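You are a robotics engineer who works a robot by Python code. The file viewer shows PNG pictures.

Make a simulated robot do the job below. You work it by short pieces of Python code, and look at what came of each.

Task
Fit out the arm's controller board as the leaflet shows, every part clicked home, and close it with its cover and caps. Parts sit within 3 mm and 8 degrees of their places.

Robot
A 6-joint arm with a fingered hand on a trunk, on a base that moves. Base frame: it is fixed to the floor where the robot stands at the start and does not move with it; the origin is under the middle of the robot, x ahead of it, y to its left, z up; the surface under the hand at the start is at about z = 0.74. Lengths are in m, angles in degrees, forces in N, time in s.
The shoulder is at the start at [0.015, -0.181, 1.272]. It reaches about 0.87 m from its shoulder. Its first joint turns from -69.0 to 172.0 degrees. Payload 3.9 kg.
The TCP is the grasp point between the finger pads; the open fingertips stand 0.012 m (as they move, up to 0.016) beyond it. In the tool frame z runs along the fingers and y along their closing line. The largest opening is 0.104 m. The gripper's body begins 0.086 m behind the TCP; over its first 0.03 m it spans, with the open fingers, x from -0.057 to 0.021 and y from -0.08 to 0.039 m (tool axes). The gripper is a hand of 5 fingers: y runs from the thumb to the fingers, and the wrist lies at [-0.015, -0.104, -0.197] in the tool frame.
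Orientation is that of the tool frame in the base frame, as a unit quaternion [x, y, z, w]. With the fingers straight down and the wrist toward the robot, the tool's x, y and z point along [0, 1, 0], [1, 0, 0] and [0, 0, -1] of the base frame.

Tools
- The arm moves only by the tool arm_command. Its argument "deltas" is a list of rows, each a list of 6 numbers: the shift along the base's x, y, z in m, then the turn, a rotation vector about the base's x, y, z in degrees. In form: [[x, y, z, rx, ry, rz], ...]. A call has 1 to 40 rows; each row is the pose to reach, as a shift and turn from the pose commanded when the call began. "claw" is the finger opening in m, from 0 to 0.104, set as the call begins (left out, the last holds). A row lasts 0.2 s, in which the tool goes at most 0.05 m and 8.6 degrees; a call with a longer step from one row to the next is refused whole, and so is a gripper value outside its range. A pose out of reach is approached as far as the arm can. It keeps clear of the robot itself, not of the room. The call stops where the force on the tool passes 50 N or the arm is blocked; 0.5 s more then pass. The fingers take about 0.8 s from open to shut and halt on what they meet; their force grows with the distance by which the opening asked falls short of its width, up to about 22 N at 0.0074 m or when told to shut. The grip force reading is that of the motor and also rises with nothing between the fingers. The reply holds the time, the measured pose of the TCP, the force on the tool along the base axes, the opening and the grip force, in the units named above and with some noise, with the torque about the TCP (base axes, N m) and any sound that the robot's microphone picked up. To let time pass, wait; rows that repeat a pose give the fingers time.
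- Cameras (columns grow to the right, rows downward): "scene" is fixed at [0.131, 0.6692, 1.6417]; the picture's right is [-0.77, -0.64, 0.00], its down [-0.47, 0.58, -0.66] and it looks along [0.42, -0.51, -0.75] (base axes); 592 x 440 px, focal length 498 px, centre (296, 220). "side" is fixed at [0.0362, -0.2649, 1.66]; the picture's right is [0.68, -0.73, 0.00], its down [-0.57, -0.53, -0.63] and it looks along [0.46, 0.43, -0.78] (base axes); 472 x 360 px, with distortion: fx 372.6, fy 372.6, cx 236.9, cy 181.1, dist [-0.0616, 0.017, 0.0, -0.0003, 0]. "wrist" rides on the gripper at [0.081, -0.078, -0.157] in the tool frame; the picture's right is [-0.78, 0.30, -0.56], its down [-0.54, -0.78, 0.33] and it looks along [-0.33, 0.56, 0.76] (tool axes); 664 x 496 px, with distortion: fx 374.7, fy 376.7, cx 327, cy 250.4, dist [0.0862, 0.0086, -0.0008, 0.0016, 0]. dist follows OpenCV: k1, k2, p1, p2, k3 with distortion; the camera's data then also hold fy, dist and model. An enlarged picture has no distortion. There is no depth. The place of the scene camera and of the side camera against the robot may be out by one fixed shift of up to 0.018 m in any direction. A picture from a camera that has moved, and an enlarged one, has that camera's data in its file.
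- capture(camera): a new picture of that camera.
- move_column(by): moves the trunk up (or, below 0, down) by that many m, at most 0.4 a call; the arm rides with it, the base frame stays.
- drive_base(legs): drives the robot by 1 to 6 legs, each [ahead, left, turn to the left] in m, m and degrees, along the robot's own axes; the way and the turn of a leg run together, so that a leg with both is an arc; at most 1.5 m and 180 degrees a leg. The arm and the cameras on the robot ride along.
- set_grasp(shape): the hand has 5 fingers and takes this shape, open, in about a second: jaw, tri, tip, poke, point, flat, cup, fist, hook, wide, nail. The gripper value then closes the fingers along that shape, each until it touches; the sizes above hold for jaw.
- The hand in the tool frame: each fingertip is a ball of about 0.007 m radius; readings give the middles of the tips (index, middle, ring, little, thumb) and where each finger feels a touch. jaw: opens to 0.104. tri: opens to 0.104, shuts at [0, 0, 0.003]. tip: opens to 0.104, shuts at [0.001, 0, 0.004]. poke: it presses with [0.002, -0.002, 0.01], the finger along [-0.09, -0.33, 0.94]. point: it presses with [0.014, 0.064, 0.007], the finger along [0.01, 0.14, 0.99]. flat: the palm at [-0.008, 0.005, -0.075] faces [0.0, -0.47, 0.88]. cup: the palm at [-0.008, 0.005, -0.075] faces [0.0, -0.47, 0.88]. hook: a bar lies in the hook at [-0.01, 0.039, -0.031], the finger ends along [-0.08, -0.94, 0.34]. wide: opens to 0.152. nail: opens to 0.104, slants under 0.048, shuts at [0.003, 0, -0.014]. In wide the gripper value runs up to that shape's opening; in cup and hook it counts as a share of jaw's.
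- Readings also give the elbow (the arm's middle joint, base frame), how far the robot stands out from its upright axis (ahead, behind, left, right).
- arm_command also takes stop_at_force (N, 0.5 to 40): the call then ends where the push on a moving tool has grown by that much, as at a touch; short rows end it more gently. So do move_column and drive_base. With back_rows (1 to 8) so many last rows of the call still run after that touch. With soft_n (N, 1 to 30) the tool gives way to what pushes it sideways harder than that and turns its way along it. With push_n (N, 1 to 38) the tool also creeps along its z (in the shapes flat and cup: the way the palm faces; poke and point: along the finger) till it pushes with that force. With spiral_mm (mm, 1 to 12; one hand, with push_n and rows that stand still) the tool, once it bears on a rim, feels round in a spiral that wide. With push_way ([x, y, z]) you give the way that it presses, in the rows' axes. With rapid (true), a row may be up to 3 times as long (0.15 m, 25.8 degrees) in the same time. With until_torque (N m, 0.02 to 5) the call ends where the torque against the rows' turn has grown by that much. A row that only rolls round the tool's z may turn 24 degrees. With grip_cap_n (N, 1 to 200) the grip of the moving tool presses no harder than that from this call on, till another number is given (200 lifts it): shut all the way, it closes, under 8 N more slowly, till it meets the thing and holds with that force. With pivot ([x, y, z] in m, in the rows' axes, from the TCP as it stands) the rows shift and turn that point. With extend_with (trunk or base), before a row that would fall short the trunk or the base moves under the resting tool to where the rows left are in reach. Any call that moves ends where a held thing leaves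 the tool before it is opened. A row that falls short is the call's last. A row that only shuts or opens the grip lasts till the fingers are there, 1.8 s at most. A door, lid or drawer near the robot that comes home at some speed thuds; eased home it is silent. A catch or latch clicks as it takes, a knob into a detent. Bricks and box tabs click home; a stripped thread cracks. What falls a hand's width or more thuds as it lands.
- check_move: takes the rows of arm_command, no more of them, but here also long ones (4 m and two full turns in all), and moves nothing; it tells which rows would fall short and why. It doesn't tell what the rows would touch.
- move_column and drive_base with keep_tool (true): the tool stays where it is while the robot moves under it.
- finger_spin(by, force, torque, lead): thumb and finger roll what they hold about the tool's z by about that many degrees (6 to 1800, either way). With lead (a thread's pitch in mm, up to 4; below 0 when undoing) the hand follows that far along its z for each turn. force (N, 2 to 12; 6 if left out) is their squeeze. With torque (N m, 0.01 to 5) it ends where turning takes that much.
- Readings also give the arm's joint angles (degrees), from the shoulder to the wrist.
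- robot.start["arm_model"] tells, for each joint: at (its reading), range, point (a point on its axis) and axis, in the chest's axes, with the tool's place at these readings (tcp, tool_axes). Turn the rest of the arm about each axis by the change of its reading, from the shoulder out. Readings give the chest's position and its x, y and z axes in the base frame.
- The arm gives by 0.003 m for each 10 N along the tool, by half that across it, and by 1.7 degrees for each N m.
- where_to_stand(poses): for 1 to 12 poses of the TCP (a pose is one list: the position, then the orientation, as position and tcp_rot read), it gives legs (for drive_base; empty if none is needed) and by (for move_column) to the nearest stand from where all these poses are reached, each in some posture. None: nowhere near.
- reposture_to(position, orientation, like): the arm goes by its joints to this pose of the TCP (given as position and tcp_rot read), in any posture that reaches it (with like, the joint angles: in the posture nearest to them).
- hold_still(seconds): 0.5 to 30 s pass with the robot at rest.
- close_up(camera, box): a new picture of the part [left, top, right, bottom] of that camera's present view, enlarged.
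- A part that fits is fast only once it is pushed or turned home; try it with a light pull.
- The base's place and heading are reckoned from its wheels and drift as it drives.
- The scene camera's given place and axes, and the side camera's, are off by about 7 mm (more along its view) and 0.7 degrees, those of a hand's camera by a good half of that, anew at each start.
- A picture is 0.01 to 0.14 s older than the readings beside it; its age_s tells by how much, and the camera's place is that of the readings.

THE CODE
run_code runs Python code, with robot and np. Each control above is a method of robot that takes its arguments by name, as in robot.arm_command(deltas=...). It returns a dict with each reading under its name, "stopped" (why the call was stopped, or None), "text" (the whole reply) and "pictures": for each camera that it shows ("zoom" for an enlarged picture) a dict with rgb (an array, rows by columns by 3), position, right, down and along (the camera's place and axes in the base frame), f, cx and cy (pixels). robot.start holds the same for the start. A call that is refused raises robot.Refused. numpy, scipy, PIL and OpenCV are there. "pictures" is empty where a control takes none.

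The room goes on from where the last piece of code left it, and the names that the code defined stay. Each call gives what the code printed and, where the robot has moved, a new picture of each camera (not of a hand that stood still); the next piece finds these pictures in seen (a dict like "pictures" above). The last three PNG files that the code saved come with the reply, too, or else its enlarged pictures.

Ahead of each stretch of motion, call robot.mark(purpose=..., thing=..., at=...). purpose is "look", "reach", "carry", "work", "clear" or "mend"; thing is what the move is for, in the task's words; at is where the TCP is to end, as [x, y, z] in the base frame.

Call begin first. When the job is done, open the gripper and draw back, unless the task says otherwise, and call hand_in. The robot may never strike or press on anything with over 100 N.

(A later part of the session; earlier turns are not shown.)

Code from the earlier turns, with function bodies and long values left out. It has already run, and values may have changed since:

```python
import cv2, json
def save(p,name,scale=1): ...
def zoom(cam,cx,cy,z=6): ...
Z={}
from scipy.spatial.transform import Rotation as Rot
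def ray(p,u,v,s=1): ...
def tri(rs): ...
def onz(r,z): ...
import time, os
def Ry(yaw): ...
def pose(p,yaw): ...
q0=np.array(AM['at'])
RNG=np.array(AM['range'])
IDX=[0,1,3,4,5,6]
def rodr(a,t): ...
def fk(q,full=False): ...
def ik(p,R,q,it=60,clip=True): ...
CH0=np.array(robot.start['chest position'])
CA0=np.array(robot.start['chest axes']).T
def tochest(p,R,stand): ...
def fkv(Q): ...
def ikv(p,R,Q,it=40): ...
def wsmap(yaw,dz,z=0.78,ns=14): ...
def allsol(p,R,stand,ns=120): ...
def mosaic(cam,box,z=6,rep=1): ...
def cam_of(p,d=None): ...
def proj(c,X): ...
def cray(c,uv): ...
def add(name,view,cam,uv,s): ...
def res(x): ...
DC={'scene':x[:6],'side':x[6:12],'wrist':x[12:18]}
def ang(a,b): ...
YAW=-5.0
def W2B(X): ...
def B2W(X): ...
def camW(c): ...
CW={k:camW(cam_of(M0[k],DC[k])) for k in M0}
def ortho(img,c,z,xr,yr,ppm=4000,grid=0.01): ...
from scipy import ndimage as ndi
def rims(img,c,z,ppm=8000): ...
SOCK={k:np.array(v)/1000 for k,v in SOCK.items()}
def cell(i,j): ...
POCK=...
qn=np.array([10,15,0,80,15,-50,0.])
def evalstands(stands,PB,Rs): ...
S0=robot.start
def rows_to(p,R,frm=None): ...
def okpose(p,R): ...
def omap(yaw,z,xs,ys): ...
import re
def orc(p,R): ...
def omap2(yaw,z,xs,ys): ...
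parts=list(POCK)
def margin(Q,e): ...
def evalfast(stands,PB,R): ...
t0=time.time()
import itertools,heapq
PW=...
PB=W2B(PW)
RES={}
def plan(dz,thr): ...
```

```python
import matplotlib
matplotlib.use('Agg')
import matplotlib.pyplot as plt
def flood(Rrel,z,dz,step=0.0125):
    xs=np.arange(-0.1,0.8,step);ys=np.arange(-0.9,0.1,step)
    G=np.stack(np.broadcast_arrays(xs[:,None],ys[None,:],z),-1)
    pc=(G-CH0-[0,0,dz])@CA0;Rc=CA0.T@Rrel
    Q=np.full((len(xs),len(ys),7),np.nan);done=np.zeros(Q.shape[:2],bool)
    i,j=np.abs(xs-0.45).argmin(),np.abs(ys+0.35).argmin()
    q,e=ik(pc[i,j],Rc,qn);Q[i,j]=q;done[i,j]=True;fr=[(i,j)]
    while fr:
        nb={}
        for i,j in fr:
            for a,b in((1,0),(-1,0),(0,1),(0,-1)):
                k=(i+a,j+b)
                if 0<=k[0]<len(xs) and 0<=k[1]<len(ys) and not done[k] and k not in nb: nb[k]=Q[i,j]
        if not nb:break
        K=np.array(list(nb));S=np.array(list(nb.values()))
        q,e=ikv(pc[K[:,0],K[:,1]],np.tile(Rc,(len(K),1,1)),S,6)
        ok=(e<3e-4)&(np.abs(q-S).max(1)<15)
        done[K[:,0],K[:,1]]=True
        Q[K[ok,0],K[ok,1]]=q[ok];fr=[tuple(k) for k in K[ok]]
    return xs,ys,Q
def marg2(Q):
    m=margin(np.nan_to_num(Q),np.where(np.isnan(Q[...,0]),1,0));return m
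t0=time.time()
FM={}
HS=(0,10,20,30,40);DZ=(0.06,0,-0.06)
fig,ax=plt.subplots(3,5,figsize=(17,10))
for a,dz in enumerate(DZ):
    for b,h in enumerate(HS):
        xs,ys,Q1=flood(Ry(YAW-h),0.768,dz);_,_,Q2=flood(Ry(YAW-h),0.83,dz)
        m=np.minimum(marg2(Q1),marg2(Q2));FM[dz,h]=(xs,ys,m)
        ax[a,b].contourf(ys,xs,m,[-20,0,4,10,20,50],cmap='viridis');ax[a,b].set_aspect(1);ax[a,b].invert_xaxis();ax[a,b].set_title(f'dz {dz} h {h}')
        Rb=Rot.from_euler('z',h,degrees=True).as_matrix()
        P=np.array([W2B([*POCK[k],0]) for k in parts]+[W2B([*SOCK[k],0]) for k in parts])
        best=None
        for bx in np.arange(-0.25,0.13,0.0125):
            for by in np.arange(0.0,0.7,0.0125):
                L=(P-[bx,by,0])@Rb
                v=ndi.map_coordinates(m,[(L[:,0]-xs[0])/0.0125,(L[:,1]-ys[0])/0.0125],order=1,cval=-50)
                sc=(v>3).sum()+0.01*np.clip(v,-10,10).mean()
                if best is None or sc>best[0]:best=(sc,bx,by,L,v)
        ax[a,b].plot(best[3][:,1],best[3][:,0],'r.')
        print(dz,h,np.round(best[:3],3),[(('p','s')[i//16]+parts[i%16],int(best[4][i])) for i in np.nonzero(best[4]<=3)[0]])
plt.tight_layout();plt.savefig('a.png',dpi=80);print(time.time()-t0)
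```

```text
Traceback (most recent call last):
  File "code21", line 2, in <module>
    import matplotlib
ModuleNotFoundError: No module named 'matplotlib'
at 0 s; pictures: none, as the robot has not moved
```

```python
def flood(Rrel,z,dz,step=0.0125):
    xs=np.arange(-0.1,0.8,step);ys=np.arange(-0.9,0.1,step)
    G=np.stack(np.broadcast_arrays(xs[:,None],ys[None,:],z),-1)
    pc=(G-CH0-[0,0,dz])@CA0;Rc=CA0.T@Rrel
    Q=np.full((len(xs),len(ys),7),np.nan);done=np.zeros(Q.shape[:2],bool)
    i,j=np.abs(xs-0.45).argmin(),np.abs(ys+0.35).argmin()
    q,e=ik(pc[i,j],Rc,qn);Q[i,j]=q;done[i,j]=True;fr=[(i,j)]
    while fr:
        nb={}
        for i,j in fr:
            for a,b in((1,0),(-1,0),(0,1),(0,-1)):
                k=(i+a,j+b)
                if 0<=k[0]<len(xs) and 0<=k[1]<len(ys) and not done[k] and k not in nb: nb[k]=Q[i,j]
        if not nb:break
        K=np.array(list(nb));S=np.array(list(nb.values()))
        q,e=ikv(pc[K[:,0],K[:,1]],np.tile(Rc,(len(K),1,1)),S,6)
        ok=(e<3e-4)&(np.abs(q-S).max(1)<15)
        done[K[:,0],K[:,1]]=True
        Q[K[ok,0],K[ok,1]]=q[ok];fr=[tuple(k) for k in K[ok]]
    return xs,ys,Q
def marg2(Q): return margin(np.nan_to_num(Q),np.where(np.isnan(Q[...,0]),1,0))
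t0=time.time()
FM={}
HS=(0,10,20,30,40);DZ=(0.06,0,-0.06)
PALL=np.array([W2B([*POCK[k],0]) for k in parts]+[W2B([*SOCK[k],0]) for k in parts])
rowsim=[]
for a,dz in enumerate(DZ):
    ims=[]
    for b,h in enumerate(HS):
        xs,ys,Q1=flood(Ry(YAW-h),0.768,dz);_,_,Q2=flood(Ry(YAW-h),0.83,dz)
        m=np.minimum(marg2(Q1),marg2(Q2));FM[dz,h]=(xs,ys,m)
        im=np.select([m[...,None]>10,m[...,None]>3,m[...,None]>-20],[[0,200,0],[200,200,0],[120,60,60]],[20,20,20]).astype(np.uint8)
        im=cv2.resize(im[::-1,::-1],None,fx=4,fy=4,interpolation=cv2.INTER_NEAREST)
        Rb=Rot.from_euler('z',h,degrees=True).as_matrix()
        best=None
        for bx in np.arange(-0.25,0.13,0.0125):
            for by in np.arange(0.0,0.7,0.0125):
                L=(PALL-[bx,by,0])@Rb
                v=ndi.map_coordinates(m,[(L[:,0]-xs[0])/0.0125,(L[:,1]-ys[0])/0.0125],order=1,cval=-50)
                sc=(v>3).sum()+0.01*np.clip(v,-10,10).mean()
                if best is None or sc>best[0]:best=(sc,bx,by,L,v)
        for l in best[3]: cv2.circle(im,(int((ys[-1]-l[1])/0.0125*4+2),int((xs[-1]-l[0])/0.0125*4+2)),2,(255,0,0),-1)
        cv2.putText(im,f'dz {dz} h {h}',(5,15),0,0.5,(255,255,255),1);ims.append(im)
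        print(dz,h,np.round(best[:3],3),[(('p','s')[i//16]+parts[i%16],int(best[4][i])) for i in np.nonzero(best[4]<=3)[0]])
    rowsim.append(np.hstack(ims))
save(np.vstack(rowsim),'a.png');print(time.time()-t0)
```

```text
0.06 0 [21.034  0.125  0.575] [('pR1', -50), ('pD4', -50), ('pR3', -50), ('pFb', -50), ('pD2', -50), ('pCPU', -45), ('pT4', -50), ('pD3', 0), ('pFg', -50), ('sR1', -3), ('sD1', 0)]
0.06 10 [23.041  0.013  0.475] [('pR1', -50), ('pD4', -50), ('pR3', -50), ('pFb', -50), ('pD2', -50), ('pT4', -50), ('sR1', -12), ('sR2', -2), ('sD1', -2)]
0.06 20 [25.048 -0.075  0.425] [('pT2', -50), ('pR1', -50), ('pD4', -50), ('pR3', -50), ('pFb', -50), ('pD2', -50), ('pT4', -50)]
0.06 30 [27.068 -0.087  0.262] [('pR3', -50), ('pFg', -50), ('sR1', -3), ('sR2', 0), ('sT3', -3)]
0.06 40 [28.068 -0.1    0.2  ] [('pT4', -50), ('pT5', -50), ('pFg', -50), ('sT3', -37)]
0 0 [22.039  0.05   0.55 ] [('pR1', -50), ('pD4', -50), ('pR3', -50), ('pFb', -50), ('pD2', -50), ('pT4', -50), ('pFg', -50), ('sR1', -11), ('sR2', 1), ('sD1', -3)]
0 10 [25.053 -0.037  0.45 ] [('pR1', -50), ('pD4', -50), ('pR3', -50), ('pD2', -50), ('sR1', -11), ('sR2', -2), ('sD1', 0)]
0 20 [26.056 -0.1    0.325] [('pD4', -50), ('pR3', -49), ('pT5', -24), ('pFg', -50), ('sR1', -7), ('sR2', -2)]
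0 30 [26.065 -0.112  0.225] [('pT4', -50), ('pT5', -50), ('pFg', -50), ('sR1', -3), ('sR2', 0), ('sT3', -3)]
0 40 [26.056 -0.112  0.15 ] [('pD2', -50), ('pCPU', -50), ('pT4', -49), ('pT5', -50), ('pFg', -50), ('sT3', -19)]
-0.06 0 [23.043  0.     0.525] [('pR1', -50), ('pD4', -50), ('pR3', -50), ('pFb', -44), ('pD2', -50), ('pT4', -50), ('sR1', -13), ('sR2', -2), ('sD1', -4)]
-0.06 10 [24.054 -0.1    0.413] [('pT2', -11), ('pR1', -50), ('pD4', -50), ('pR3', -50), ('pD2', -50), ('sR1', -7), ('sR2', 0), ('sD1', 2)]
-0.06 20 [26.063 -0.125  0.3  ] [('pD4', 1), ('pR3', -50), ('pT5', -50), ('pFg', -50), ('sR1', -6), ('sR2', -1)]
-0.06 30 [26.063 -0.15   0.2  ] [('pCPU', -2), ('pT4', -50), ('pT5', -50), ('pFg', -50), ('sR1', 2), ('sT3', -50)]
-0.06 40 [24.054 -0.137  0.1  ] [('pD2', -50), ('pCPU', -50), ('pT4', -50), ('pT5', -50), ('pFg', -50), ('sT3', -50), ('sD1', -2), ('sT5', 1)]
21.572470903396606
at 0 s; pictures: a.png
```

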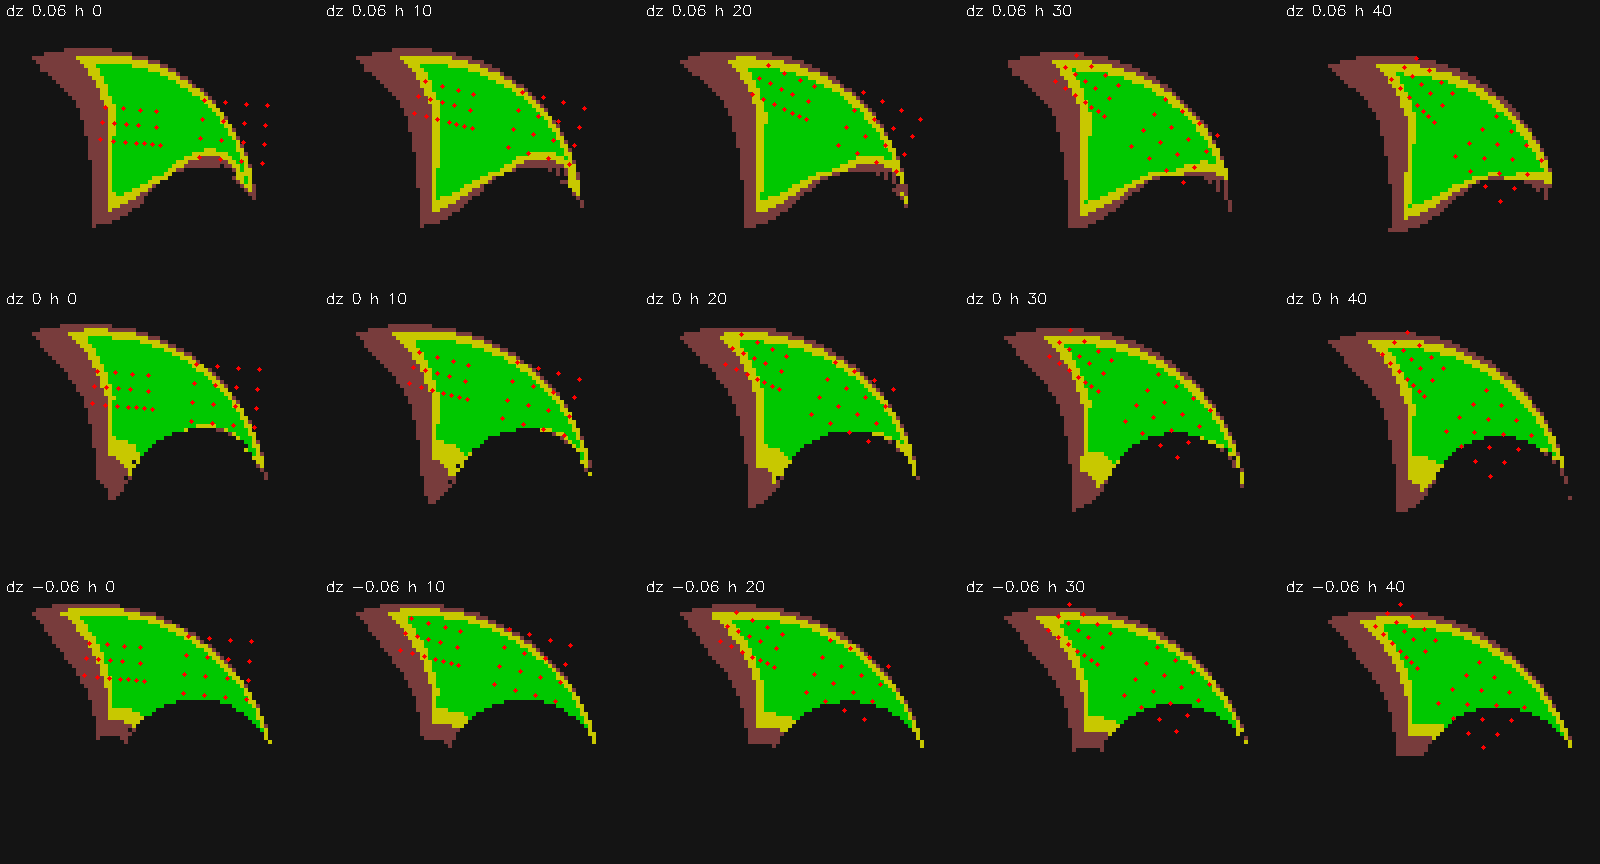

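```python
DT={}
for (dz,h),(xs,ys,m) in FM.items():
    DT[dz,h]=(ndi.distance_transform_edt(m>0)-0.5)*12.5
for dz in DZ:
    stands=[];mg=[]
    for h in HS:
        Rb=Rot.from_euler('z',h,degrees=True).as_matrix()
        for bx in np.arange(-0.2,0.11,0.0125):
            for by in np.arange(0.05,0.7,0.0125):
                L=(PALL-[bx,by,0])@Rb
                v=ndi.map_coordinates(DT[dz,h],[(L[:,0]-xs[0])/0.0125,(L[:,1]-ys[0])/0.0125],order=1,cval=-5)
                if (v>10).sum()>=14: stands.append((bx,by,h,dz));mg.append(v.reshape(2,16).T)
    RES[dz]=(np.array(stands),np.array(mg))
def plan(dz,thr):
    stands,mg=RES[dz];ix={k:i for i,k in enumerate(parts)}
    steps=[[[('CPU','CPU')]],
      [[('D2','D2')]+list(zip(p,('D1','D3','D4'))) for p in itertools.permutations(('D1','D3','D4'))],
      [[(k,k) for k in('T2','T3','T4','T5')]],[[(k,k) for k in('Fy','Fb','Fg','Fr')]],
      [[('R2','R2')]+list(zip(p,('R1','R3'))) for p in itertools.permutations(('R1','R3'))]]
    n=len(stands);cost=np.zeros(n);hist=[[] for _ in range(n)]
    pen=lambda m:np.where(m>thr,0.001*np.clip(40-m,0,40),1e6)
    for opts in steps:
        best=np.full(n,1e9);bh=[None]*n
        for o in opts:
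            for perm in itertools.permutations(o):
                c=cost.copy();sw=[]
                for a,b in perm:
                    for m,ch in((mg[:,ix[a],0],1.0),(mg[:,ix[b],1],1.05)):
                        j=c.argmin();mv=c[j]+ch<c
                        sw.append((j,mv));c=np.where(mv,c[j]+ch,c)+pen(m)
                for i in np.nonzero(c<np.minimum(best,min(c.min()+1.1,1e5)))[0]:
                    best[i]=c[i];k=i;seq=[]
                    for j,mv in sw[::-1]:
                        seq.append(k)
                        if mv[k]:k=j
                    seq=seq[::-1]
                    bh[i]=hist[k]+[(perm[t],seq[2*t],seq[2*t+1]) for t in range(len(perm))]
        cost,hist=best,bh
    i=cost.argmin();print('dz',dz,'thr',thr,'cost',cost[i].round(2))
    for (a,b),s1,s2 in hist[i]: print('  ',a,b,stands[s1][:3],round(mg[s1,ix[a],0]),stands[s2][:3] if s2!=s1 else '',round(mg[s2,ix[b],1]))
for dz in (0.06,0):
    for thr in(12,20): plan(dz,thr)
```

```text
dz 0.06 thr 12 cost 2.15
   CPU CPU [-0.0875  0.2375 30.    ] 78  90
   D2 D2 [-0.0875  0.2375 30.    ] 49  35
   D1 D1 [-0.0875  0.2375 30.    ] 149  17
   D3 D3 [-0.0875  0.2375 30.    ] 82  47
   D4 D4 [-0.0875  0.2375 30.    ] 18  64
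   T2 T2 [-0.0875  0.2375 30.    ] 32  37
   T4 T4 [-0.0875  0.2375 30.    ] 38  51
   T3 T3 [-0.025  0.425 10.   ] 29  14
   T5 T5 [-0.025  0.425 10.   ] 51  50
   Fg Fg [-0.025  0.425 10.   ] 39  71
   Fy Fy [-0.1125  0.175  40.    ] 129  56
   Fb Fb [-0.1125  0.175  40.    ] 83  64
   Fr Fr [-0.1125  0.175  40.    ] 94  85
   R2 R2 [-0.1125  0.175  40.    ] 91  33
   R1 R1 [-0.1125  0.175  40.    ] 36  29
   R3 R3 [-0.1125  0.175  40.    ] 17  40
dz 0.06 thr 20 cost 3.09
   CPU CPU [-0.075  0.275 30.   ] 49  102
   D2 D2 [-0.075  0.275 30.   ] 39  40
   D3 D3 [-0.075  0.275 30.   ] 43  58
   D1 D1 [-0.0625  0.25   40.    ] 59  51
   D4 D4 [-0.0625  0.25   40.    ] 48  97
   T2 T2 [-0.0625  0.25   40.    ] 79  89
   T3 T3 [-0.0625  0.25   40.    ] 50  42
   T4 T4 [-0.025   0.3875 10.    ] 24  68
   T5 T5 [-0.025   0.3875 10.    ] 68  27
   Fg Fg [-0.025   0.3875 10.    ] 40  35
   Fy Fy [-0.1     0.1875 40.    ] 113  50
   Fb Fb [-0.1     0.1875 40.    ] 72  58
   Fr Fr [-0.1     0.1875 40.    ] 76  85
   R2 R2 [-0.1     0.1875 40.    ] 106  28
   R1 R3 [-0.1     0.1875 40.    ] 47  33
   R3 R1 [-0.1     0.1875 40.    ] 21  20
dz 0 thr 12 cost 2.12
   CPU CPU [-0.1125  0.2    30.    ] 20  85
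   D2 D2 [-0.1125  0.2    30.    ] 36  39
   D1 D1 [-0.1125  0.2    30.    ] 123  17
   D3 D3 [-0.1125  0.2    30.    ] 37  48
   D4 D4 [-0.1125  0.2    30.    ] 39  62
   T2 T2 [-0.1125  0.2    30.    ] 43  35
   T3 T3 [-0.075   0.3875 10.    ] 38  21
   T4 T4 [-0.075   0.3875 10.    ] 24  57
   T5 T5 [-0.075   0.3875 10.    ] 43  43
   Fg Fg [-0.075   0.3875 10.    ] 35  56
   Fy Fy [-0.1375  0.1375 40.    ] 84  59
   Fb Fb [-0.1375  0.1375 40.    ] 33  67
   Fr Fr [-0.1375  0.1375 40.    ] 46  86
   R2 R2 [-0.1375  0.1375 40.    ] 101  44
   R1 R1 [-0.1375  0.1375 40.    ] 50  30
   R3 R3 [-0.1375  0.1375 40.    ] 39  47
dz 0 thr 20 cost 3.05
   CPU CPU [-0.1125  0.175  30.    ] 39  72
   D2 D2 [-0.1125  0.175  30.    ] 42  29
   D3 D3 [-0.1125  0.175  30.    ] 58  39
   D4 D4 [-0.1125  0.175  30.    ] 45  52
   D1 D1 [-0.0875  0.2875 30.    ] 41  39
   T2 T2 [-0.0875  0.2875 30.    ] 63  86
   T3 T3 [-0.0875  0.2875 30.    ] 40  42
   T4 T4 [-0.075  0.375 10.   ] 32  55
   T5 T5 [-0.075  0.375 10.   ] 45  39
   Fg Fg [-0.075  0.375 10.   ] 31  46
   Fy Fy [-0.1375  0.1375 40.    ] 84  59
   Fb Fb [-0.1375  0.1375 40.    ] 33  67
   Fr Fr [-0.1375  0.1375 40.    ] 46  86
   R2 R2 [-0.1375  0.1375 40.    ] 101  44
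   R1 R1 [-0.1375  0.1375 40.    ] 50  30
   R3 R3 [-0.1375  0.1375 40.    ] 39  47
at 0 s; pictures: none, as the robot has not moved
```

```python
DM={}
for h in (10,15,20,25,30,35,40):
    d=[]
    for z in (0.768,0.80,0.855):
        xs,ys,Q=flood(Ry(YAW-h),z,0.0);d.append((ndi.distance_transform_edt(marg2(Q)>0)-0.5)*12.5)
    DM[h]=d
def beststand(pk,sk,hs=DM,top=4):
    P=np.array([W2B([*POCK[k],0]) for k in pk]+[W2B([*SOCK[k],0]) for k in sk]);out=[]
    for h in hs:
        Rb=Rot.from_euler('z',h,degrees=True).as_matrix();D=np.min(DM[h],0);b=None
        for bx in np.arange(-0.2,0.11,0.005):
            for by in np.arange(0.05,0.7,0.005):
                L=(P-[bx,by,0])@Rb
                v=ndi.map_coordinates(D,[(L[:,0]-xs[0])/0.0125,(L[:,1]-ys[0])/0.0125],order=1,cval=-5)
                if b is None or v.min()>b[0]:b=(v.min(),bx,by,h,v)
        out.append(b)
    for b in sorted(out,key=lambda b:-b[0])[:top]: print(np.round(b[:4],3),dict(zip(['p'+k for k in pk]+['s'+k for k in sk],b[4].round(0).astype(int).tolist())))
    print()
a=['CPU','D1','D2','D3','D4','T2'];beststand(a,a)
a=['CPU','D2','D3','D4'];beststand(a,a)
a=['D1','T2','T3','T5','Fy','Fr'];beststand(a,a)
a=['T3','T4','T5','Fg'];beststand(a,a)
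a=['Fy','Fb','Fr','R1','R2','R3'];beststand(a,a)
```

```text
[16.715 -0.115  0.235 25.   ] {'pCPU': 27, 'pD1': 115, 'pD2': 46, 'pD3': 27, 'pD4': 18, 'pT2': 26, 'sCPU': 82, 'sD1': 17, 'sD2': 27, 'sD3': 39, 'sD4': 57, 'sT2': 34}
[ 6.915 -0.14   0.22  30.   ] {'pCPU': 7, 'pD1': 101, 'pD2': 32, 'pD3': 13, 'pD4': 9, 'pT2': 19, 'sCPU': 82, 'sD1': 7, 'sD2': 29, 'sD3': 44, 'sD4': 60, 'sT2': 21}
[ 2.978 -0.1    0.3   20.   ] {'pCPU': 37, 'pD1': 102, 'pD2': 26, 'pD3': 14, 'pD4': 3, 'pT2': 20, 'sCPU': 90, 'sD1': 3, 'sD2': 15, 'sD3': 36, 'sD4': 57, 'sT2': 47}
[-6.077 -0.08   0.095 35.   ] {'pCPU': 13, 'pD1': 87, 'pD2': -6, 'pD3': 65, 'pD4': 83, 'pT2': 81, 'sCPU': 34, 'sD1': -6, 'sD2': 5, 'sD3': 8, 'sD4': 18, 'sT2': 31}

[23.272 -0.115  0.22  25.   ] {'pCPU': 33, 'pD2': 52, 'pD3': 39, 'pD4': 23, 'sCPU': 75, 'sD2': 24, 'sD3': 33, 'sD4': 51}
[19.741 -0.12   0.17  30.   ] {'pCPU': 20, 'pD2': 26, 'pD3': 44, 'pD4': 39, 'sCPU': 75, 'sD2': 20, 'sD3': 41, 'sD4': 54}
[ 9.007 -0.09   0.3   20.   ] {'pCPU': 27, 'pD2': 34, 'pD3': 9, 'pD4': 11, 'sCPU': 84, 'sD2': 9, 'sD3': 27, 'sD4': 50}
[ 6.243 -0.095  0.095 35.   ] {'pCPU': 18, 'pD2': 7, 'pD3': 68, 'pD4': 86, 'sCPU': 47, 'sD2': 6, 'sD3': 21, 'sD4': 32}

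[ 0.873 -0.055  0.44  10.   ] {'pD1': 85, 'pT2': 2, 'pT3': 33, 'pT5': 1, 'pFy': 36, 'pFr': 64, 'sD1': 1, 'sT2': 72, 'sT3': 38, 'sT5': 66, 'sFy': 48, 'sFr': 116}
[ 0.505 -0.105  0.345 15.   ] {'pD1': 111, 'pT2': 2, 'pT3': 37, 'pT5': 8, 'pFy': 81, 'pFr': 88, 'sD1': 1, 'sT2': 30, 'sT3': 5, 'sT5': 24, 'sFy': 24, 'sFr': 78}
[-6.25  -0.105  0.235 30.   ] {'pD1': 68, 'pT2': 51, 'pT3': 57, 'pT5': -6, 'pFy': 39, 'pFr': 17, 'sD1': 30, 'sT2': 58, 'sT3': 8, 'sT5': 30, 'sFy': 27, 'sFr': 66}
[-6.25  -0.115  0.355 20.   ] {'pD1': 88, 'pT2': 2, 'pT3': 43, 'pT5': -6, 'pFy': 35, 'pFr': 60, 'sD1': 39, 'sT2': 39, 'sT3': 5, 'sT5': 29, 'sFy': 64, 'sFr': 119}

[18.742 -0.08   0.385 10.   ] {'pT3': 36, 'pT4': 22, 'pT5': 23, 'pFg': 19, 'sT3': 19, 'sT4': 52, 'sT5': 38, 'sFg': 56}
[ 6.817 -0.11   0.37  15.   ] {'pT3': 27, 'pT4': 17, 'pT5': 7, 'pFg': 7, 'sT3': 7, 'sT4': 37, 'sT5': 24, 'sFg': 81}
[-5.925 -0.135  0.385 20.   ] {'pT3': 13, 'pT4': 4, 'pT5': -4, 'pFg': -6, 'sT3': -3, 'sT4': 27, 'sT5': 12, 'sFg': 128}
[-6.25  -0.15   0.365 25.   ] {'pT3': 16, 'pT4': 10, 'pT5': -6, 'pFg': -6, 'sT3': -4, 'sT4': 30, 'sT5': 14, 'sFg': 127}

[19.051 -0.155  0.14  40.   ] {'pFy': 61, 'pFb': 20, 'pFr': 24, 'pR1': 32, 'pR2': 83, 'pR3': 24, 'sFy': 76, 'sFb': 83, 'sFr': 101, 'sR1': 19, 'sR2': 46, 'sR3': 64}
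[18.099 -0.145  0.16  35.   ] {'pFy': 82, 'pFb': 53, 'pFr': 50, 'pR1': 32, 'pR2': 84, 'pR3': 18, 'sFy': 50, 'sFb': 60, 'sFr': 80, 'sR1': 18, 'sR2': 26, 'sR3': 36}
[ 2.918 -0.145  0.17  30.   ] {'pFy': 108, 'pFb': 74, 'pFr': 89, 'pR1': 18, 'pR2': 68, 'pR3': 5, 'sFy': 28, 'sFb': 36, 'sFr': 58, 'sR1': 3, 'sR2': 4, 'sR3': 17}
[-6.25 -0.14  0.25 25.  ] {'pFy': 86, 'pFb': 47, 'pFr': 77, 'pR1': -2, 'pR2': 58, 'pR3': -6, 'sFy': 37, 'sFb': 50, 'sFr': 79, 'sR1': -3, 'sR2': 7, 'sR3': 23}
at 0 s; pictures: none, as the robot has not moved
```

```python
S1=(-0.115,0.232,25,0)
def fromchest(p,R,stand):
    bx,by,h,dz=stand
    Rb=Rot.from_euler('z',h,degrees=True).as_matrix()
    c=np.array([bx,by,0])+Rb@(CH0+[0,0,dz]);Rc=Rb@CA0
    return c+Rc@p,Rc@R
for tgt in([0.0,-0.335,0.88],[0.01,-0.32,0.90],[-0.019,-0.353,0.86]):
    qt,e=ik(*tochest(W2B(tgt),Ry(YAW),S1),qn);print(tgt,qt.round(0),e)
qt,e=ik(*tochest(W2B([0.0,-0.335,0.88]),Ry(YAW),S1),qn)
for s in np.linspace(0,1,11):
    q=q0+(qt-q0)*s;p,R,P,A=fk(q,True);pb,Rb=fromchest(p,R,S1)
    print(round(s,1),pb.round(3),'z axis',Rb[:,2].round(2),'elbow',fromchest(P[2],R,S1)[0].round(2))
# leaflet corners
def mpx(k,u,v,s): return cray(CW[k],(u/s,v/s))
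print('leaflet bottom L',tri([mpx('scene',524,415,.55),mpx('side',460,302,.75)]))
print('leaflet bottom R',tri([mpx('scene',941,107,.55),mpx('side',915,654,.75)]))
def sray(p,uv,d):
    return cray(camW(cam_of(p,d)),uv)
Z['la']=robot.close_up(camera='scene',box=[140,55,345,270])['pictures']['zoom'];Z['lb']=robot.close_up(camera='side',box=[240,60,420,240])['pictures']['zoom']
print('top L',tri([sray(Z['la'],(92,178),DC['scene']),sray(Z['lb'],(141,16),DC['side'])]))
print('top R',tri([sray(Z['la'],(401,11),DC['scene']),sray(Z['lb'],(393,162),DC['side'])]))
print('foot L',onz(mpx('scene',357,267,.55),0.742),'foot R',onz(mpx('side',1082,493,.75),0.742))
for u,v in((650,938),(1350,262),(2,470),(235,938)): print('table',onz(mpx('scene',u,v,.55),0.742))
print('table',onz(mpx('side',382,7,.75),0.742),onz(mpx('side',8,212,.75),0.742))
```

```text
[0.0, -0.335, 0.88] [ -9.  58.   0. 100.  30. -57.  48.] 4.2646140937877513e-07
[0.01, -0.32, 0.9] [ -4.  55.   0. 101.  30. -63.  45.] 3.842204076038152e-07
[-0.019, -0.353, 0.86] [-19.  62.   0. 101.  29. -50.  54.] 1.124589219052781e-06
0.0 [0.452 0.145 1.068] z axis [ 0. -0. -1.] elbow [ 0.19 -0.12  1.43]
0.1 [0.477 0.118 1.072] z axis [ 0.06  0.01 -1.  ] elbow [ 0.19 -0.15  1.4 ]
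0.2 [0.497 0.089 1.072] z axis [ 0.11  0.02 -0.99] elbow [ 0.18 -0.17  1.37]
0.3 [0.513 0.058 1.067] z axis [ 0.14  0.02 -0.99] elbow [ 0.17 -0.19  1.34]
0.4 [0.524 0.028 1.056] z axis [ 0.16  0.02 -0.99] elbow [ 0.16 -0.2   1.31]
0.5 [ 0.53  -0.001  1.039] z axis [ 0.17  0.01 -0.99] elbow [ 0.14 -0.21  1.27]
0.6 [ 0.531 -0.027  1.016] z axis [ 0.16 -0.   -0.99] elbow [ 0.13 -0.22  1.23]
0.7 [ 0.528 -0.049  0.988] z axis [ 0.14 -0.01 -0.99] elbow [ 0.12 -0.22  1.2 ]
0.8 [ 0.521 -0.064  0.955] z axis [ 0.11 -0.01 -0.99] elbow [ 0.11 -0.21  1.16]
0.9 [ 0.51  -0.073  0.919] z axis [ 0.06 -0.01 -1.  ] elbow [ 0.1  -0.2   1.13]
1.0 [ 0.494 -0.074  0.88 ] z axis [ 0.  0. -1.] elbow [ 0.09 -0.18  1.09]
leaflet bottom L (array([0.167 , 0.0547, 0.7474]), [np.float64(0.0005766296134768295), np.float64(0.0005766296134769695)])
leaflet bottom R (array([ 0.168 , -0.3652,  0.7463]), [np.float64(0.0006187667939225436), np.float64(0.000618766793922546)])
top L (array([0.3088, 0.0561, 1.0144]), [np.float64(0.0011624281103894416), np.float64(0.0011624281103893319)])
top R (array([ 0.3175, -0.3663,  1.0058]), [np.float64(0.00044663074005674917), np.float64(0.0004466307400567513)])
foot L [0.3605 0.0542 0.742 ] foot R [ 0.3613 -0.3637  0.742 ]
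table [-0.148   0.2226  0.742 ]
table [-0.1507 -0.4533  0.742 ]
table [0.3794 0.3205 0.742 ]
table [0.0099 0.378  0.742 ]
table [0.3719 0.3724 0.742 ] [-0.0261  0.3761  0.742 ]
at 0 s; pictures: 305_zoom.png, 306_zoom.png
```

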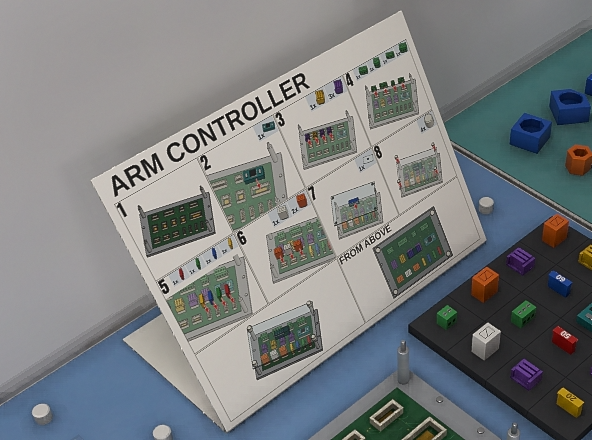

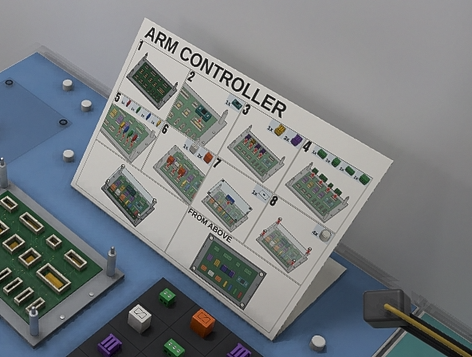

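```python
LOG=[]
def show(r,keys=('t','position','tcp_rot','force','wrist_torque','finger_gap','gripper_force','joint angles','robot x, y, heading','chest position','stopped')):
    print(' | '.join(f"{k}: {r[k]}" for k in keys if k in r))
    known={'stopped','text','t','position','tcp_rot','force','wrist_torque','finger_gap','gripper_force','shape','fingertips','joint angles','elbow','trunk travel left (down, up)','robot x, y, heading','stands out','chest position','chest axes','pictures'}
    for k in r:
        if k not in known: print('   ',k,':',r[k])
def leg_to(cur,tgt):
    th=np.radians(tgt[2]-cur[2]);c,s=np.cos(np.radians(cur[2])),np.sin(np.radians(cur[2]))
    d=np.array([[c,s],[-s,c]])@(np.array(tgt[:2])-np.array(cur[:2]))
    if abs(th)>1e-6:
        V=np.array([[np.sin(th),-(1-np.cos(th))],[1-np.cos(th),np.sin(th)]])/th;d=np.linalg.solve(V,d)
    return [float(d[0]),float(d[1]),float(np.degrees(th))]
tgt=W2B([-0.005,-0.34,0.875])
robot.mark(purpose='reach',thing='teal processor module',at=list(map(float,tgt)))
r=robot.drive_base(legs=[leg_to(S0['robot x, y, heading'],S1[:3])]);print(r['text'])
r=robot.set_grasp(shape='tip');print(r['text'])
LAST=r
```

```text
t: 2.2
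position: [0.4542, 0.1374, 1.0644]
tcp_rot: [0.539, 0.842, 0.001, -0.003]
force: [0.2, 0.2, 0.2]
wrist_torque: [0.03, -0.01, -0.03]
finger_gap: 0.1039
gripper_force: 0.0
shape: jaw
fingertips: [[0.0058, 0.0576, 0.0031], [-0.0112, 0.0593, 0.0035], [-0.0279, 0.0587, 0.0002], [-0.0434, 0.057, -0.0185], [-0.0004, -0.0586, 0.0021]]
joint angles: [-26.3, 125.0, 0.0, 125.6, 47.6, -28.6, 84.0]
elbow: [0.1912, -0.1247, 1.4256]
trunk travel left (down, up): [-0.375, 0.082]
robot x, y, heading: [-0.1152, 0.232, 24.7]
stands out: [0.554, 0.314, 0.29, 0.54]
chest position: [-0.1361, 0.2156, 1.2721]
chest axes: [[0.9075, 0.4196, -0.0201], [-0.4195, 0.9077, 0.0054], [0.0205, 0.0035, 0.9998]]
t: 3.1
position: [0.4518, 0.1415, 1.0648]
tcp_rot: [0.54, 0.842, -0.001, -0.002]
force: [0.1, 0.1, -0.3]
wrist_torque: [-0.01, 0.04, 0.01]
finger_gap: 0.0992
gripper_force: 0.0
shape: tip
fingertips: [[-0.0005, 0.0582, 0.0036], [-0.0089, -0.0032, -0.0456], [-0.0253, -0.0065, -0.0504], [-0.0371, -0.0082, -0.0559], [-0.0004, -0.0586, 0.0021]]
joint angles: [-26.4, 125.2, 0.0, 125.7, 47.3, -28.7, 84.4]
elbow: [0.1912, -0.1247, 1.4256]
trunk travel left (down, up): [-0.375, 0.082]
robot x, y, heading: [-0.1152, 0.2321, 24.7]
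stands out: [0.544, 0.314, 0.29, 0.537]
chest position: [-0.136, 0.2186, 1.2715]
chest axes: [[0.9076, 0.4193, -0.0198], [-0.4193, 0.9078, 0.0034], [0.0194, 0.0052, 0.9998]]
at 3 s; pictures: scene, wrist, side
```

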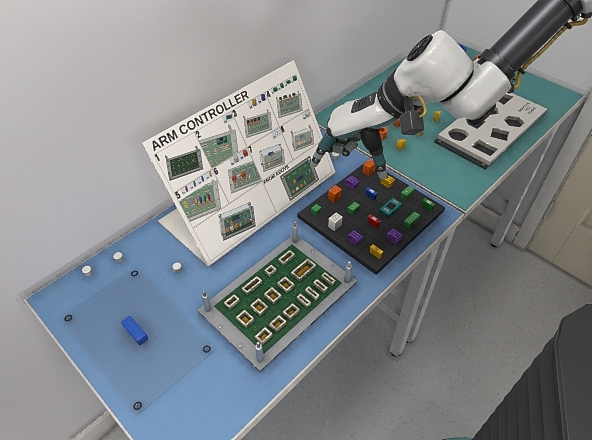

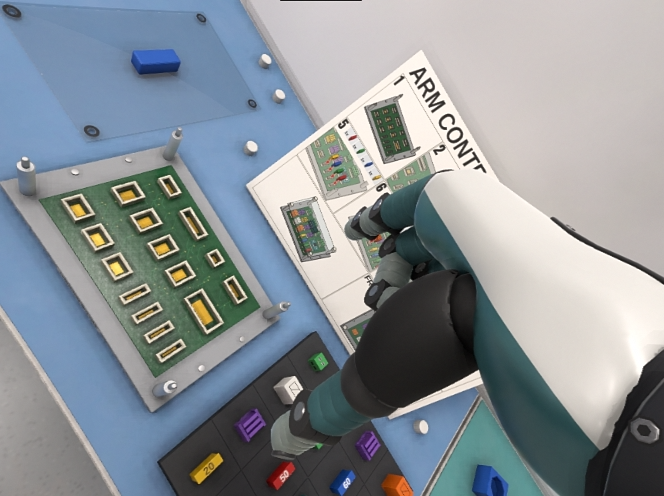

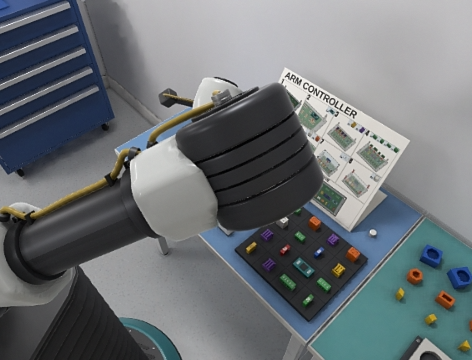

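```python
def state():
    r=robot.capture(camera='wrist');return r
r=state();print(r.keys());print(r['text'])
V1={}
V1['wrist']=mosaic('wrist',[0,0,440,496],z=3)
r2=state();print(r2['text'])
V1['state']=r2
V1['scene']=zoom('scene',352,150,5)
save(V1['wrist'],'a.png',0.8);save(V1['scene'],'b.png',2)
print(V1['wrist']['rgb'].shape)
```

```text
dict_keys(['stopped', 'text', 'taken', 'pictures'])
taken
taken
(1468, 1306, 3)
at 3 s; pictures: a.png, b.png
```

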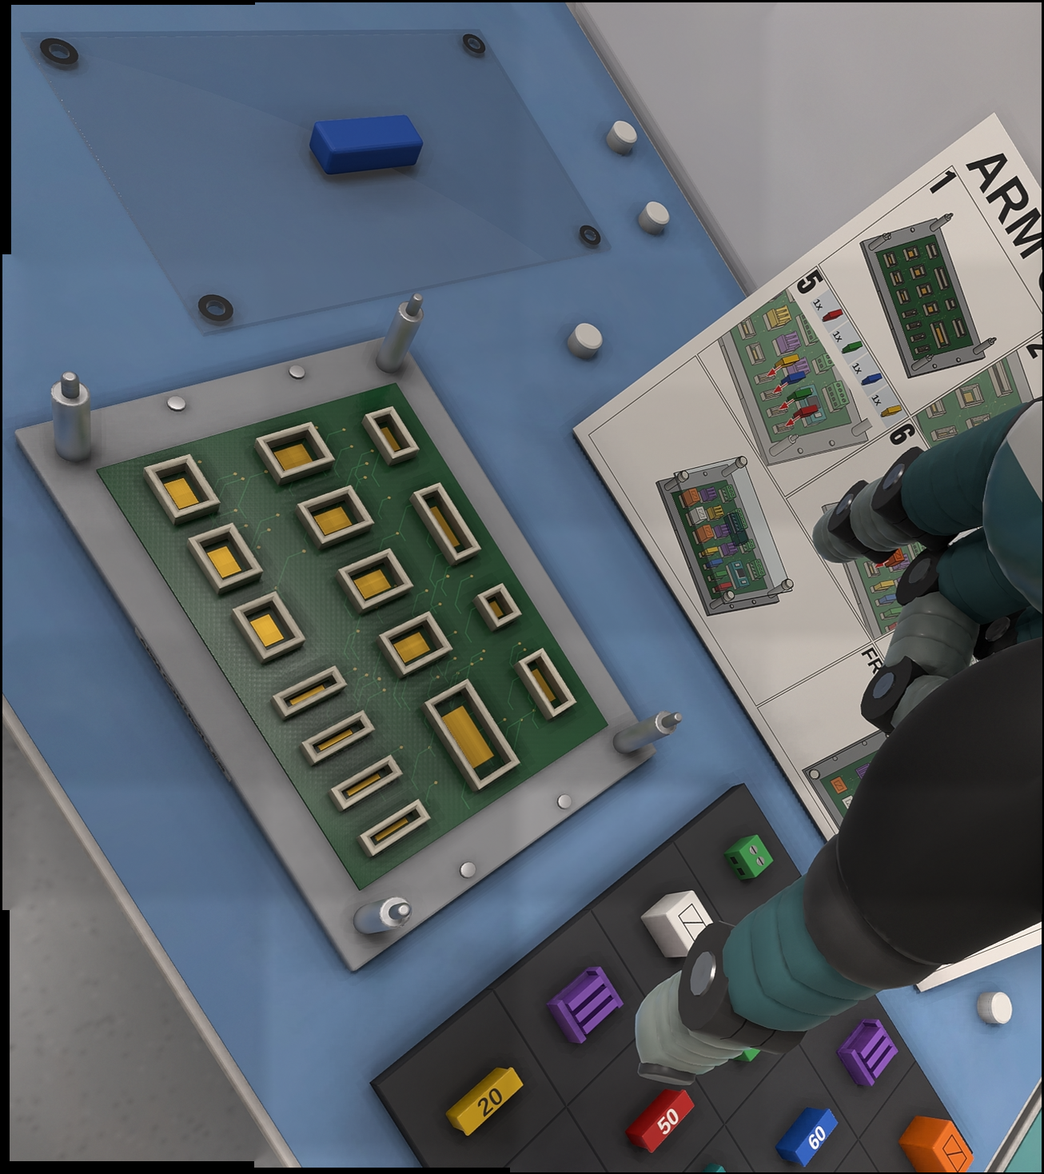

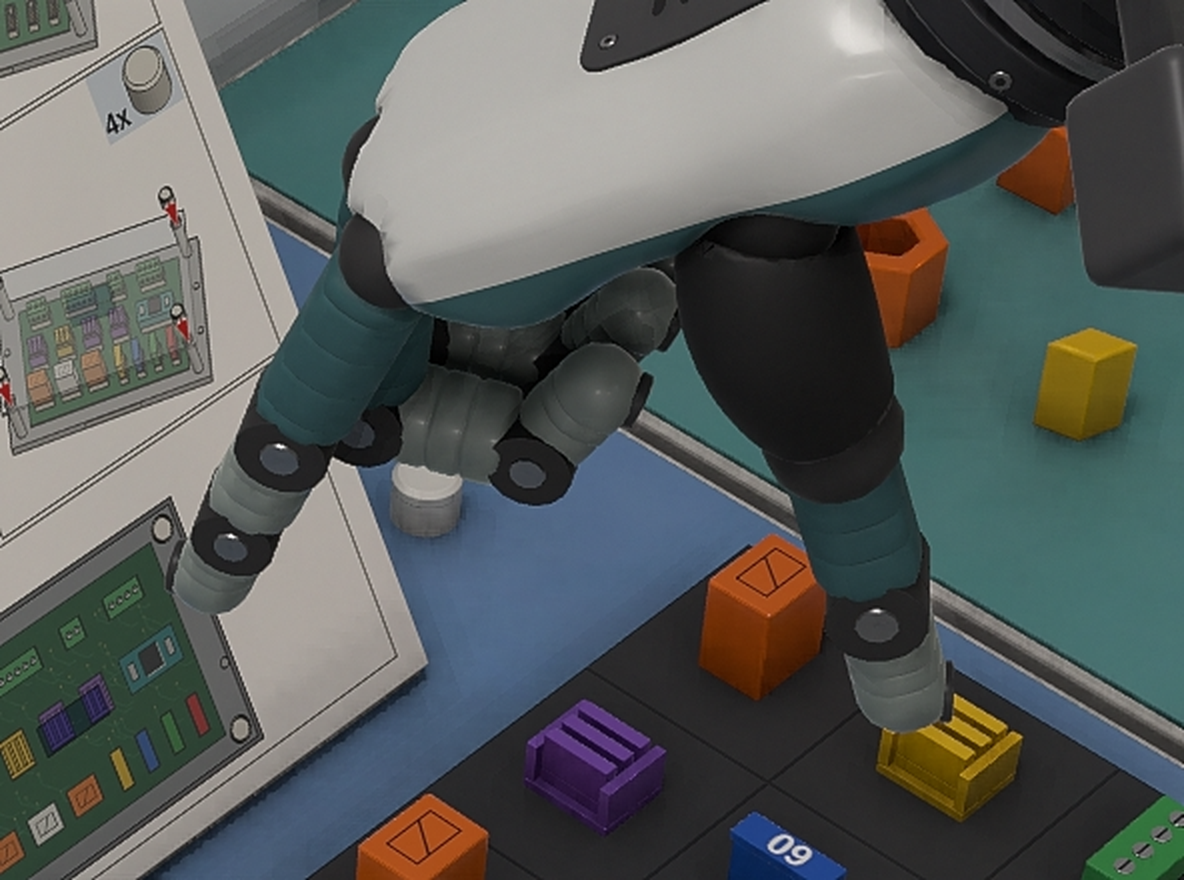

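```python
lib=r'''
import numpy as np,cv2
from scipy import ndimage as ndi
from scipy.spatial.transform import Rotation as Rot
from scipy.optimize import least_squares
def proj(c,X):
    o,R,f,cx,cy=c;Y=(np.asarray(X,float)-o)@R
    return np.stack([cx+f*Y[...,0]/Y[...,2],cy+f*Y[...,1]/Y[...,2]],-1)
def seg(a,b,nout,kind,step=0.002,trim=0.0015,tag=0):
    a=np.array(a,float);b=np.array(b,float);L=np.linalg.norm(b-a);t=(b-a)/L
    n=max(1,int((L-2*trim)/step)+1)
    s=np.linspace(trim,L-trim,n) if n>1 else np.array([L/2])
    return np.c_[a+s[:,None]*t,np.tile(t,(n,1)),np.tile(nout,(n,1)),np.full(n,kind),np.full(n,tag)]
def rect(cx,cy,z,a,b,kind,step=0.002,tag=0,trim=0.0015):
    x0,x1,y0,y1=cx-a/2,cx+a/2,cy-b/2,cy+b/2
    return np.vstack([seg((x0,y0,z),(x0,y1,z),(-1,0,0),kind,step,trim,tag),seg((x1,y0,z),(x1,y1,z),(1,0,0),kind,step,trim,tag),seg((x0,y0,z),(x1,y0,z),(0,-1,0),kind,step,trim,tag),seg((x0,y1,z),(x1,y1,z),(0,1,0),kind,step,trim,tag)])
# kind: 0 any colour step, 1 bright inside, 2 dark inside, 3 dark line
def visible(o,X,boxes,pad=0.0012):
    ok=np.ones(len(X),bool);d=o-X;d=d/np.linalg.norm(d,axis=1,keepdims=True);d=np.where(np.abs(d)<1e-9,1e-9,d)
    for lo,hi in boxes:
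        lo=np.array(lo)-pad;hi=np.array(hi)+pad
        inside=((X>lo)&(X<hi)).all(1)
        t1=(lo-X)/d;t2=(hi-X)/d
        tn=np.minimum(t1,t2).max(1);tf=np.maximum(t1,t2).min(1)
        ok&=~((tf>tn)&(tn>0)&~inside)
    return ok
def measure(img,c,E,K,mask=None,minstr=4.0,tl=3):
    X=E[:,:3];uv=proj(c,X);t=proj(c,X+1e-4*E[:,3:6])-uv;tn=np.linalg.norm(t,axis=1,keepdims=True);t=t/np.maximum(tn,1e-9)
    n=np.c_[-t[:,1],t[:,0]];no=proj(c,X+1e-4*E[:,6:9])-uv;n*=np.where((n*no).sum(1)<0,-1,1)[:,None]
    H,W=img.shape[:2];m=K+4
    ok=(uv[:,0]>m)&(uv[:,0]<W-m)&(uv[:,1]>m)&(uv[:,1]<H-m)&(((X-c[0])@c[1])[:,2]>0.03)
    if mask is not None:
        iu=np.clip(uv.astype(int),0,[W-1,H-1]);ok&=~mask[iu[:,1],iu[:,0]]
    idx=np.nonzero(ok)[0]
    if len(idx)==0:return idx,np.zeros((0,2)),np.zeros((0,2)),np.zeros(0)
    s=np.arange(-K-3,K+3.01,0.5);a=np.linspace(-tl,tl,5)
    P=uv[idx,None,None]+s[None,:,None,None]*n[idx,None,None]+a[None,None,:,None]*t[idx,None,None]-0.5
    P=P.reshape(len(idx),-1,2).astype(np.float32)
    pr=cv2.remap(img,P[...,0],P[...,1],cv2.INTER_LINEAR).astype(np.float32).reshape(len(idx),len(s),len(a),3).mean(2)
    g=ndi.gaussian_filter1d(pr,1.6,axis=1,order=1)*2
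    lum=g.mean(2);kind=E[idx,9][:,None]
    ln=ndi.gaussian_filter1d(pr.mean(2),3.0,axis=1,order=2)*40
    sc=np.where(kind==0,np.linalg.norm(g,axis=2)/1.3,np.where(kind==1,-lum,np.where(kind==2,lum,ln)))
    w=np.exp(-0.5*(s/(0.9*K))**2);w[np.abs(s)>K]=0
    j=np.clip((sc*w).argmax(1),1,len(s)-2);i=np.arange(len(idx))
    for _ in range(2):
        j=np.clip(j+(sc[i,j+1]>sc[i,j])-1*(sc[i,j-1]>sc[i,j]),1,len(s)-2)
    y0,y1,y2=sc[i,j-1],sc[i,j],sc[i,j+1];den=y0-2*y1+y2
    off=s[j]+0.5*np.clip(0.5*(y0-y2)/np.where(den<-1e-6,den,-1e-6),-1,1)
    good=(y1>minstr)&(np.abs(off)<K-0.3)&(pr.max(2).min(1)>3)
    return idx[good],(uv[idx]+off[:,None]*n[idx])[good],n[idx][good],y1[good]
def moved(c,d,piv):
    "camera after a world motion d (shift, rotvec about piv)"
    o,R,f,cx,cy=c;Rd=Rot.from_rotvec(d[3:6]).as_matrix()
    return Rd@(o-piv)+piv+d[:3],Rd@R,f,cx,cy
def draw(img,c,E,col=(255,0,255),r=1):
    o=img.copy()
    for u,v in proj(c,E[:,:3]):
        if abs(u)<1e4 and abs(v)<1e4:cv2.circle(o,(int((u-.5)*16),int((v-.5)*16)),r*16,col,-1,cv2.LINE_AA,4)
    return o
def coarse(img,c,E,rng,step,mask=None,zs=(0,),sig=2.0):
    g=cv2.GaussianBlur(img.astype(np.float32),(0,0),sig);gx=cv2.Sobel(g,-1,1,0);gy=cv2.Sobel(g,-1,0,1)
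    if mask is not None: gx[mask]=0;gy[mask]=0
    E=E[E[:,9]!=3];E=E[::max(1,len(E)//500)]
    X=E[:,:3];uv=proj(c,X);t=proj(c,X+1e-4*E[:,3:6])-uv;t/=np.linalg.norm(t,axis=1,keepdims=True)
    n=np.c_[-t[:,1],t[:,0]];no=proj(c,X+1e-4*E[:,6:9])-uv;n*=np.where((n*no).sum(1)<0,-1,1)[:,None]
    D=np.array([(a,b,z) for z in zs for a in np.arange(-rng,rng+1e-9,step) for b in np.arange(-rng,rng+1e-9,step)])
    P=(proj(c,X[None]-D[:,None])-0.5).astype(np.float32)
    G=cv2.remap(gx,P[...,0],P[...,1],cv2.INTER_LINEAR)*n[None,:,0,None]+cv2.remap(gy,P[...,0],P[...,1],cv2.INTER_LINEAR)*n[None,:,1,None]
    k=E[None,:,9];s=np.where(k==0,np.linalg.norm(G,axis=2)/1.3,np.where(k==1,-G.mean(2),G.mean(2)))
    s=np.sqrt(np.clip(s,0,None)).mean(1)
    return D[s.argmax()],s.max(),np.median(s)
def track(img,c,E,piv,Ks=(10,6,4,3),mask=None,sp=0.01,sr=0.03):
    d=np.zeros(6)
    for K in Ks:
        idx,uv,n,st=measure(img,moved(c,d,piv),E,K,mask)
        X=E[idx,:3]
        f=lambda d:np.r_[((proj(moved(c,d,piv),X)-uv)*n).sum(1),d[:3]/sp,d[3:]/sr]
        s=least_squares(f,d,loss='cauchy',f_scale=max(0.6,K/5),x_scale=[1e-3]*3+[5e-3]*3);d=s.x
    r=s.fun[:-6];cov=np.linalg.inv(s.jac.T@s.jac)
    return moved(c,d,piv),d,dict(n=len(r),inl=int((np.abs(r)<1.2).sum()),med=round(float(np.median(np.abs(r))),2),sd=(np.sqrt(np.diag(cov))[:3]*1000*2).round(2))
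'''
open('vis.py','w').write(lib);exec(lib)
SDIM={'T3':(16,27.5),'T5':(16,42.5),'T2':(16,20),'T4':(16,35),'CPU':(25,51)}
for k in parts:
    if k[0]=='D':SDIM[k]=(28,23)
    if k[0]=='R':SDIM[k]=(20,27)
    if k[0]=='F':SDIM[k]=(30,11)
SDIM={k:np.array(v)/1000 for k,v in SDIM.items()}
PDIM={'T2':(16,18,18),'T3':(16,25.5,18),'T4':(16,33,18),'T5':(16,40.5,18),'CPU':(27,52,12)}
for k in parts:
    if k[0]=='D':PDIM[k]=(27,22,20)
    if k[0]=='R':PDIM[k]=(20,26,32)
    if k[0]=='F':PDIM[k]=(30,9.5,22)
PDIM={k:np.array(v)/1000 for k,v in PDIM.items()}
G=dict(zr=0.7627,zp=0.753,zt=0.7542,tx=0.0110,ty=-0.31995,tyaw=0.0,cx=0.0601,cy=0.0661,pa=0.1502,pb=0.2265,px=0.0,py=0.0)
WHERE={k:'tray' for k in parts}
POSTS=[np.array([a*0.078,b*0.1263]) for a in(1,-1) for b in(1,-1)]
def boxes():
    B=[]
    for k in parts:
        s=SOCK[k];a,b=SDIM[k]/2;B.append(((s[0]-a,s[1]-b,G['zp']),(s[0]+a,s[1]+b,G['zr'])))
        if WHERE[k] in('tray','board'):
            s,z=(POCK[k],G['zt']) if WHERE[k]=='tray' else (SOCK[k],G['zr']);a,b=PDIM[k][:2]/2
            B.append(((s[0]-a,s[1]-b,z),(s[0]+a,s[1]+b,z+PDIM[k][2])))
    for p in POSTS:B.append(((p[0]-.006,p[1]-.006,0.752),(p[0]+.006,p[1]+.006,0.817)))
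    return B
def model(G=G):
    E=[rect(*SOCK[k],G['zr'],*SDIM[k],1,tag=i) for i,k in enumerate(parts) if WHERE[k]!='board']
    E.append(rect(G['px'],G['py'],G['zp'],G['pa'],G['pb'],2,0.003,tag=20))
    T=[rect(0,0,G['zt'],4*G['cx'],4*G['cy'],0,0.003,tag=21)]
    for i in(-1,0,1):
        T.append(seg((i*G['cx'],-2*G['cy'],G['zt']),(i*G['cx'],2*G['cy'],G['zt']),(1,0,0),3,0.003,tag=22))
        T.append(seg((-2*G['cx'],i*G['cy'],G['zt']),(2*G['cx'],i*G['cy'],G['zt']),(0,1,0),3,0.003,tag=22))
    T=np.vstack(T);Rz=Rot.from_euler('z',G['tyaw']).as_matrix()
    for a in(0,3,6):T[:,a:a+3]=T[:,a:a+3]@Rz.T
    T[:,:2]+=[G['tx'],G['ty']]
    return np.vstack(E+[T])
E=model();print(len(E))
c=camW(cam_of(V1['wrist']));img=V1['wrist']['rgb']
Ev=E[visible(c[0],E[:,:3],boxes())]
d,s1,s2=coarse(img,c,Ev,0.016,0.001,zs=(-0.008,-0.004,0,0.004,0.008));print(d,s1,s2)
c=(c[0]+d,)+c[1:]
c1,dd,info=track(img,c,Ev,c[0]);print(dd,info)
save(draw(img,c1,Ev),'a.png')
```

```text
1804
[0.    0.004 0.004] 9.072591726624307 1.6211637774456975
[ 0.0006  0.0008 -0.0012 -0.0018  0.0004  0.0025] {'n': 1335, 'inl': 1261, 'med': 0.26, 'sd': array([0.85, 0.45, 0.38])}
at 3 s; pictures: a.png
```

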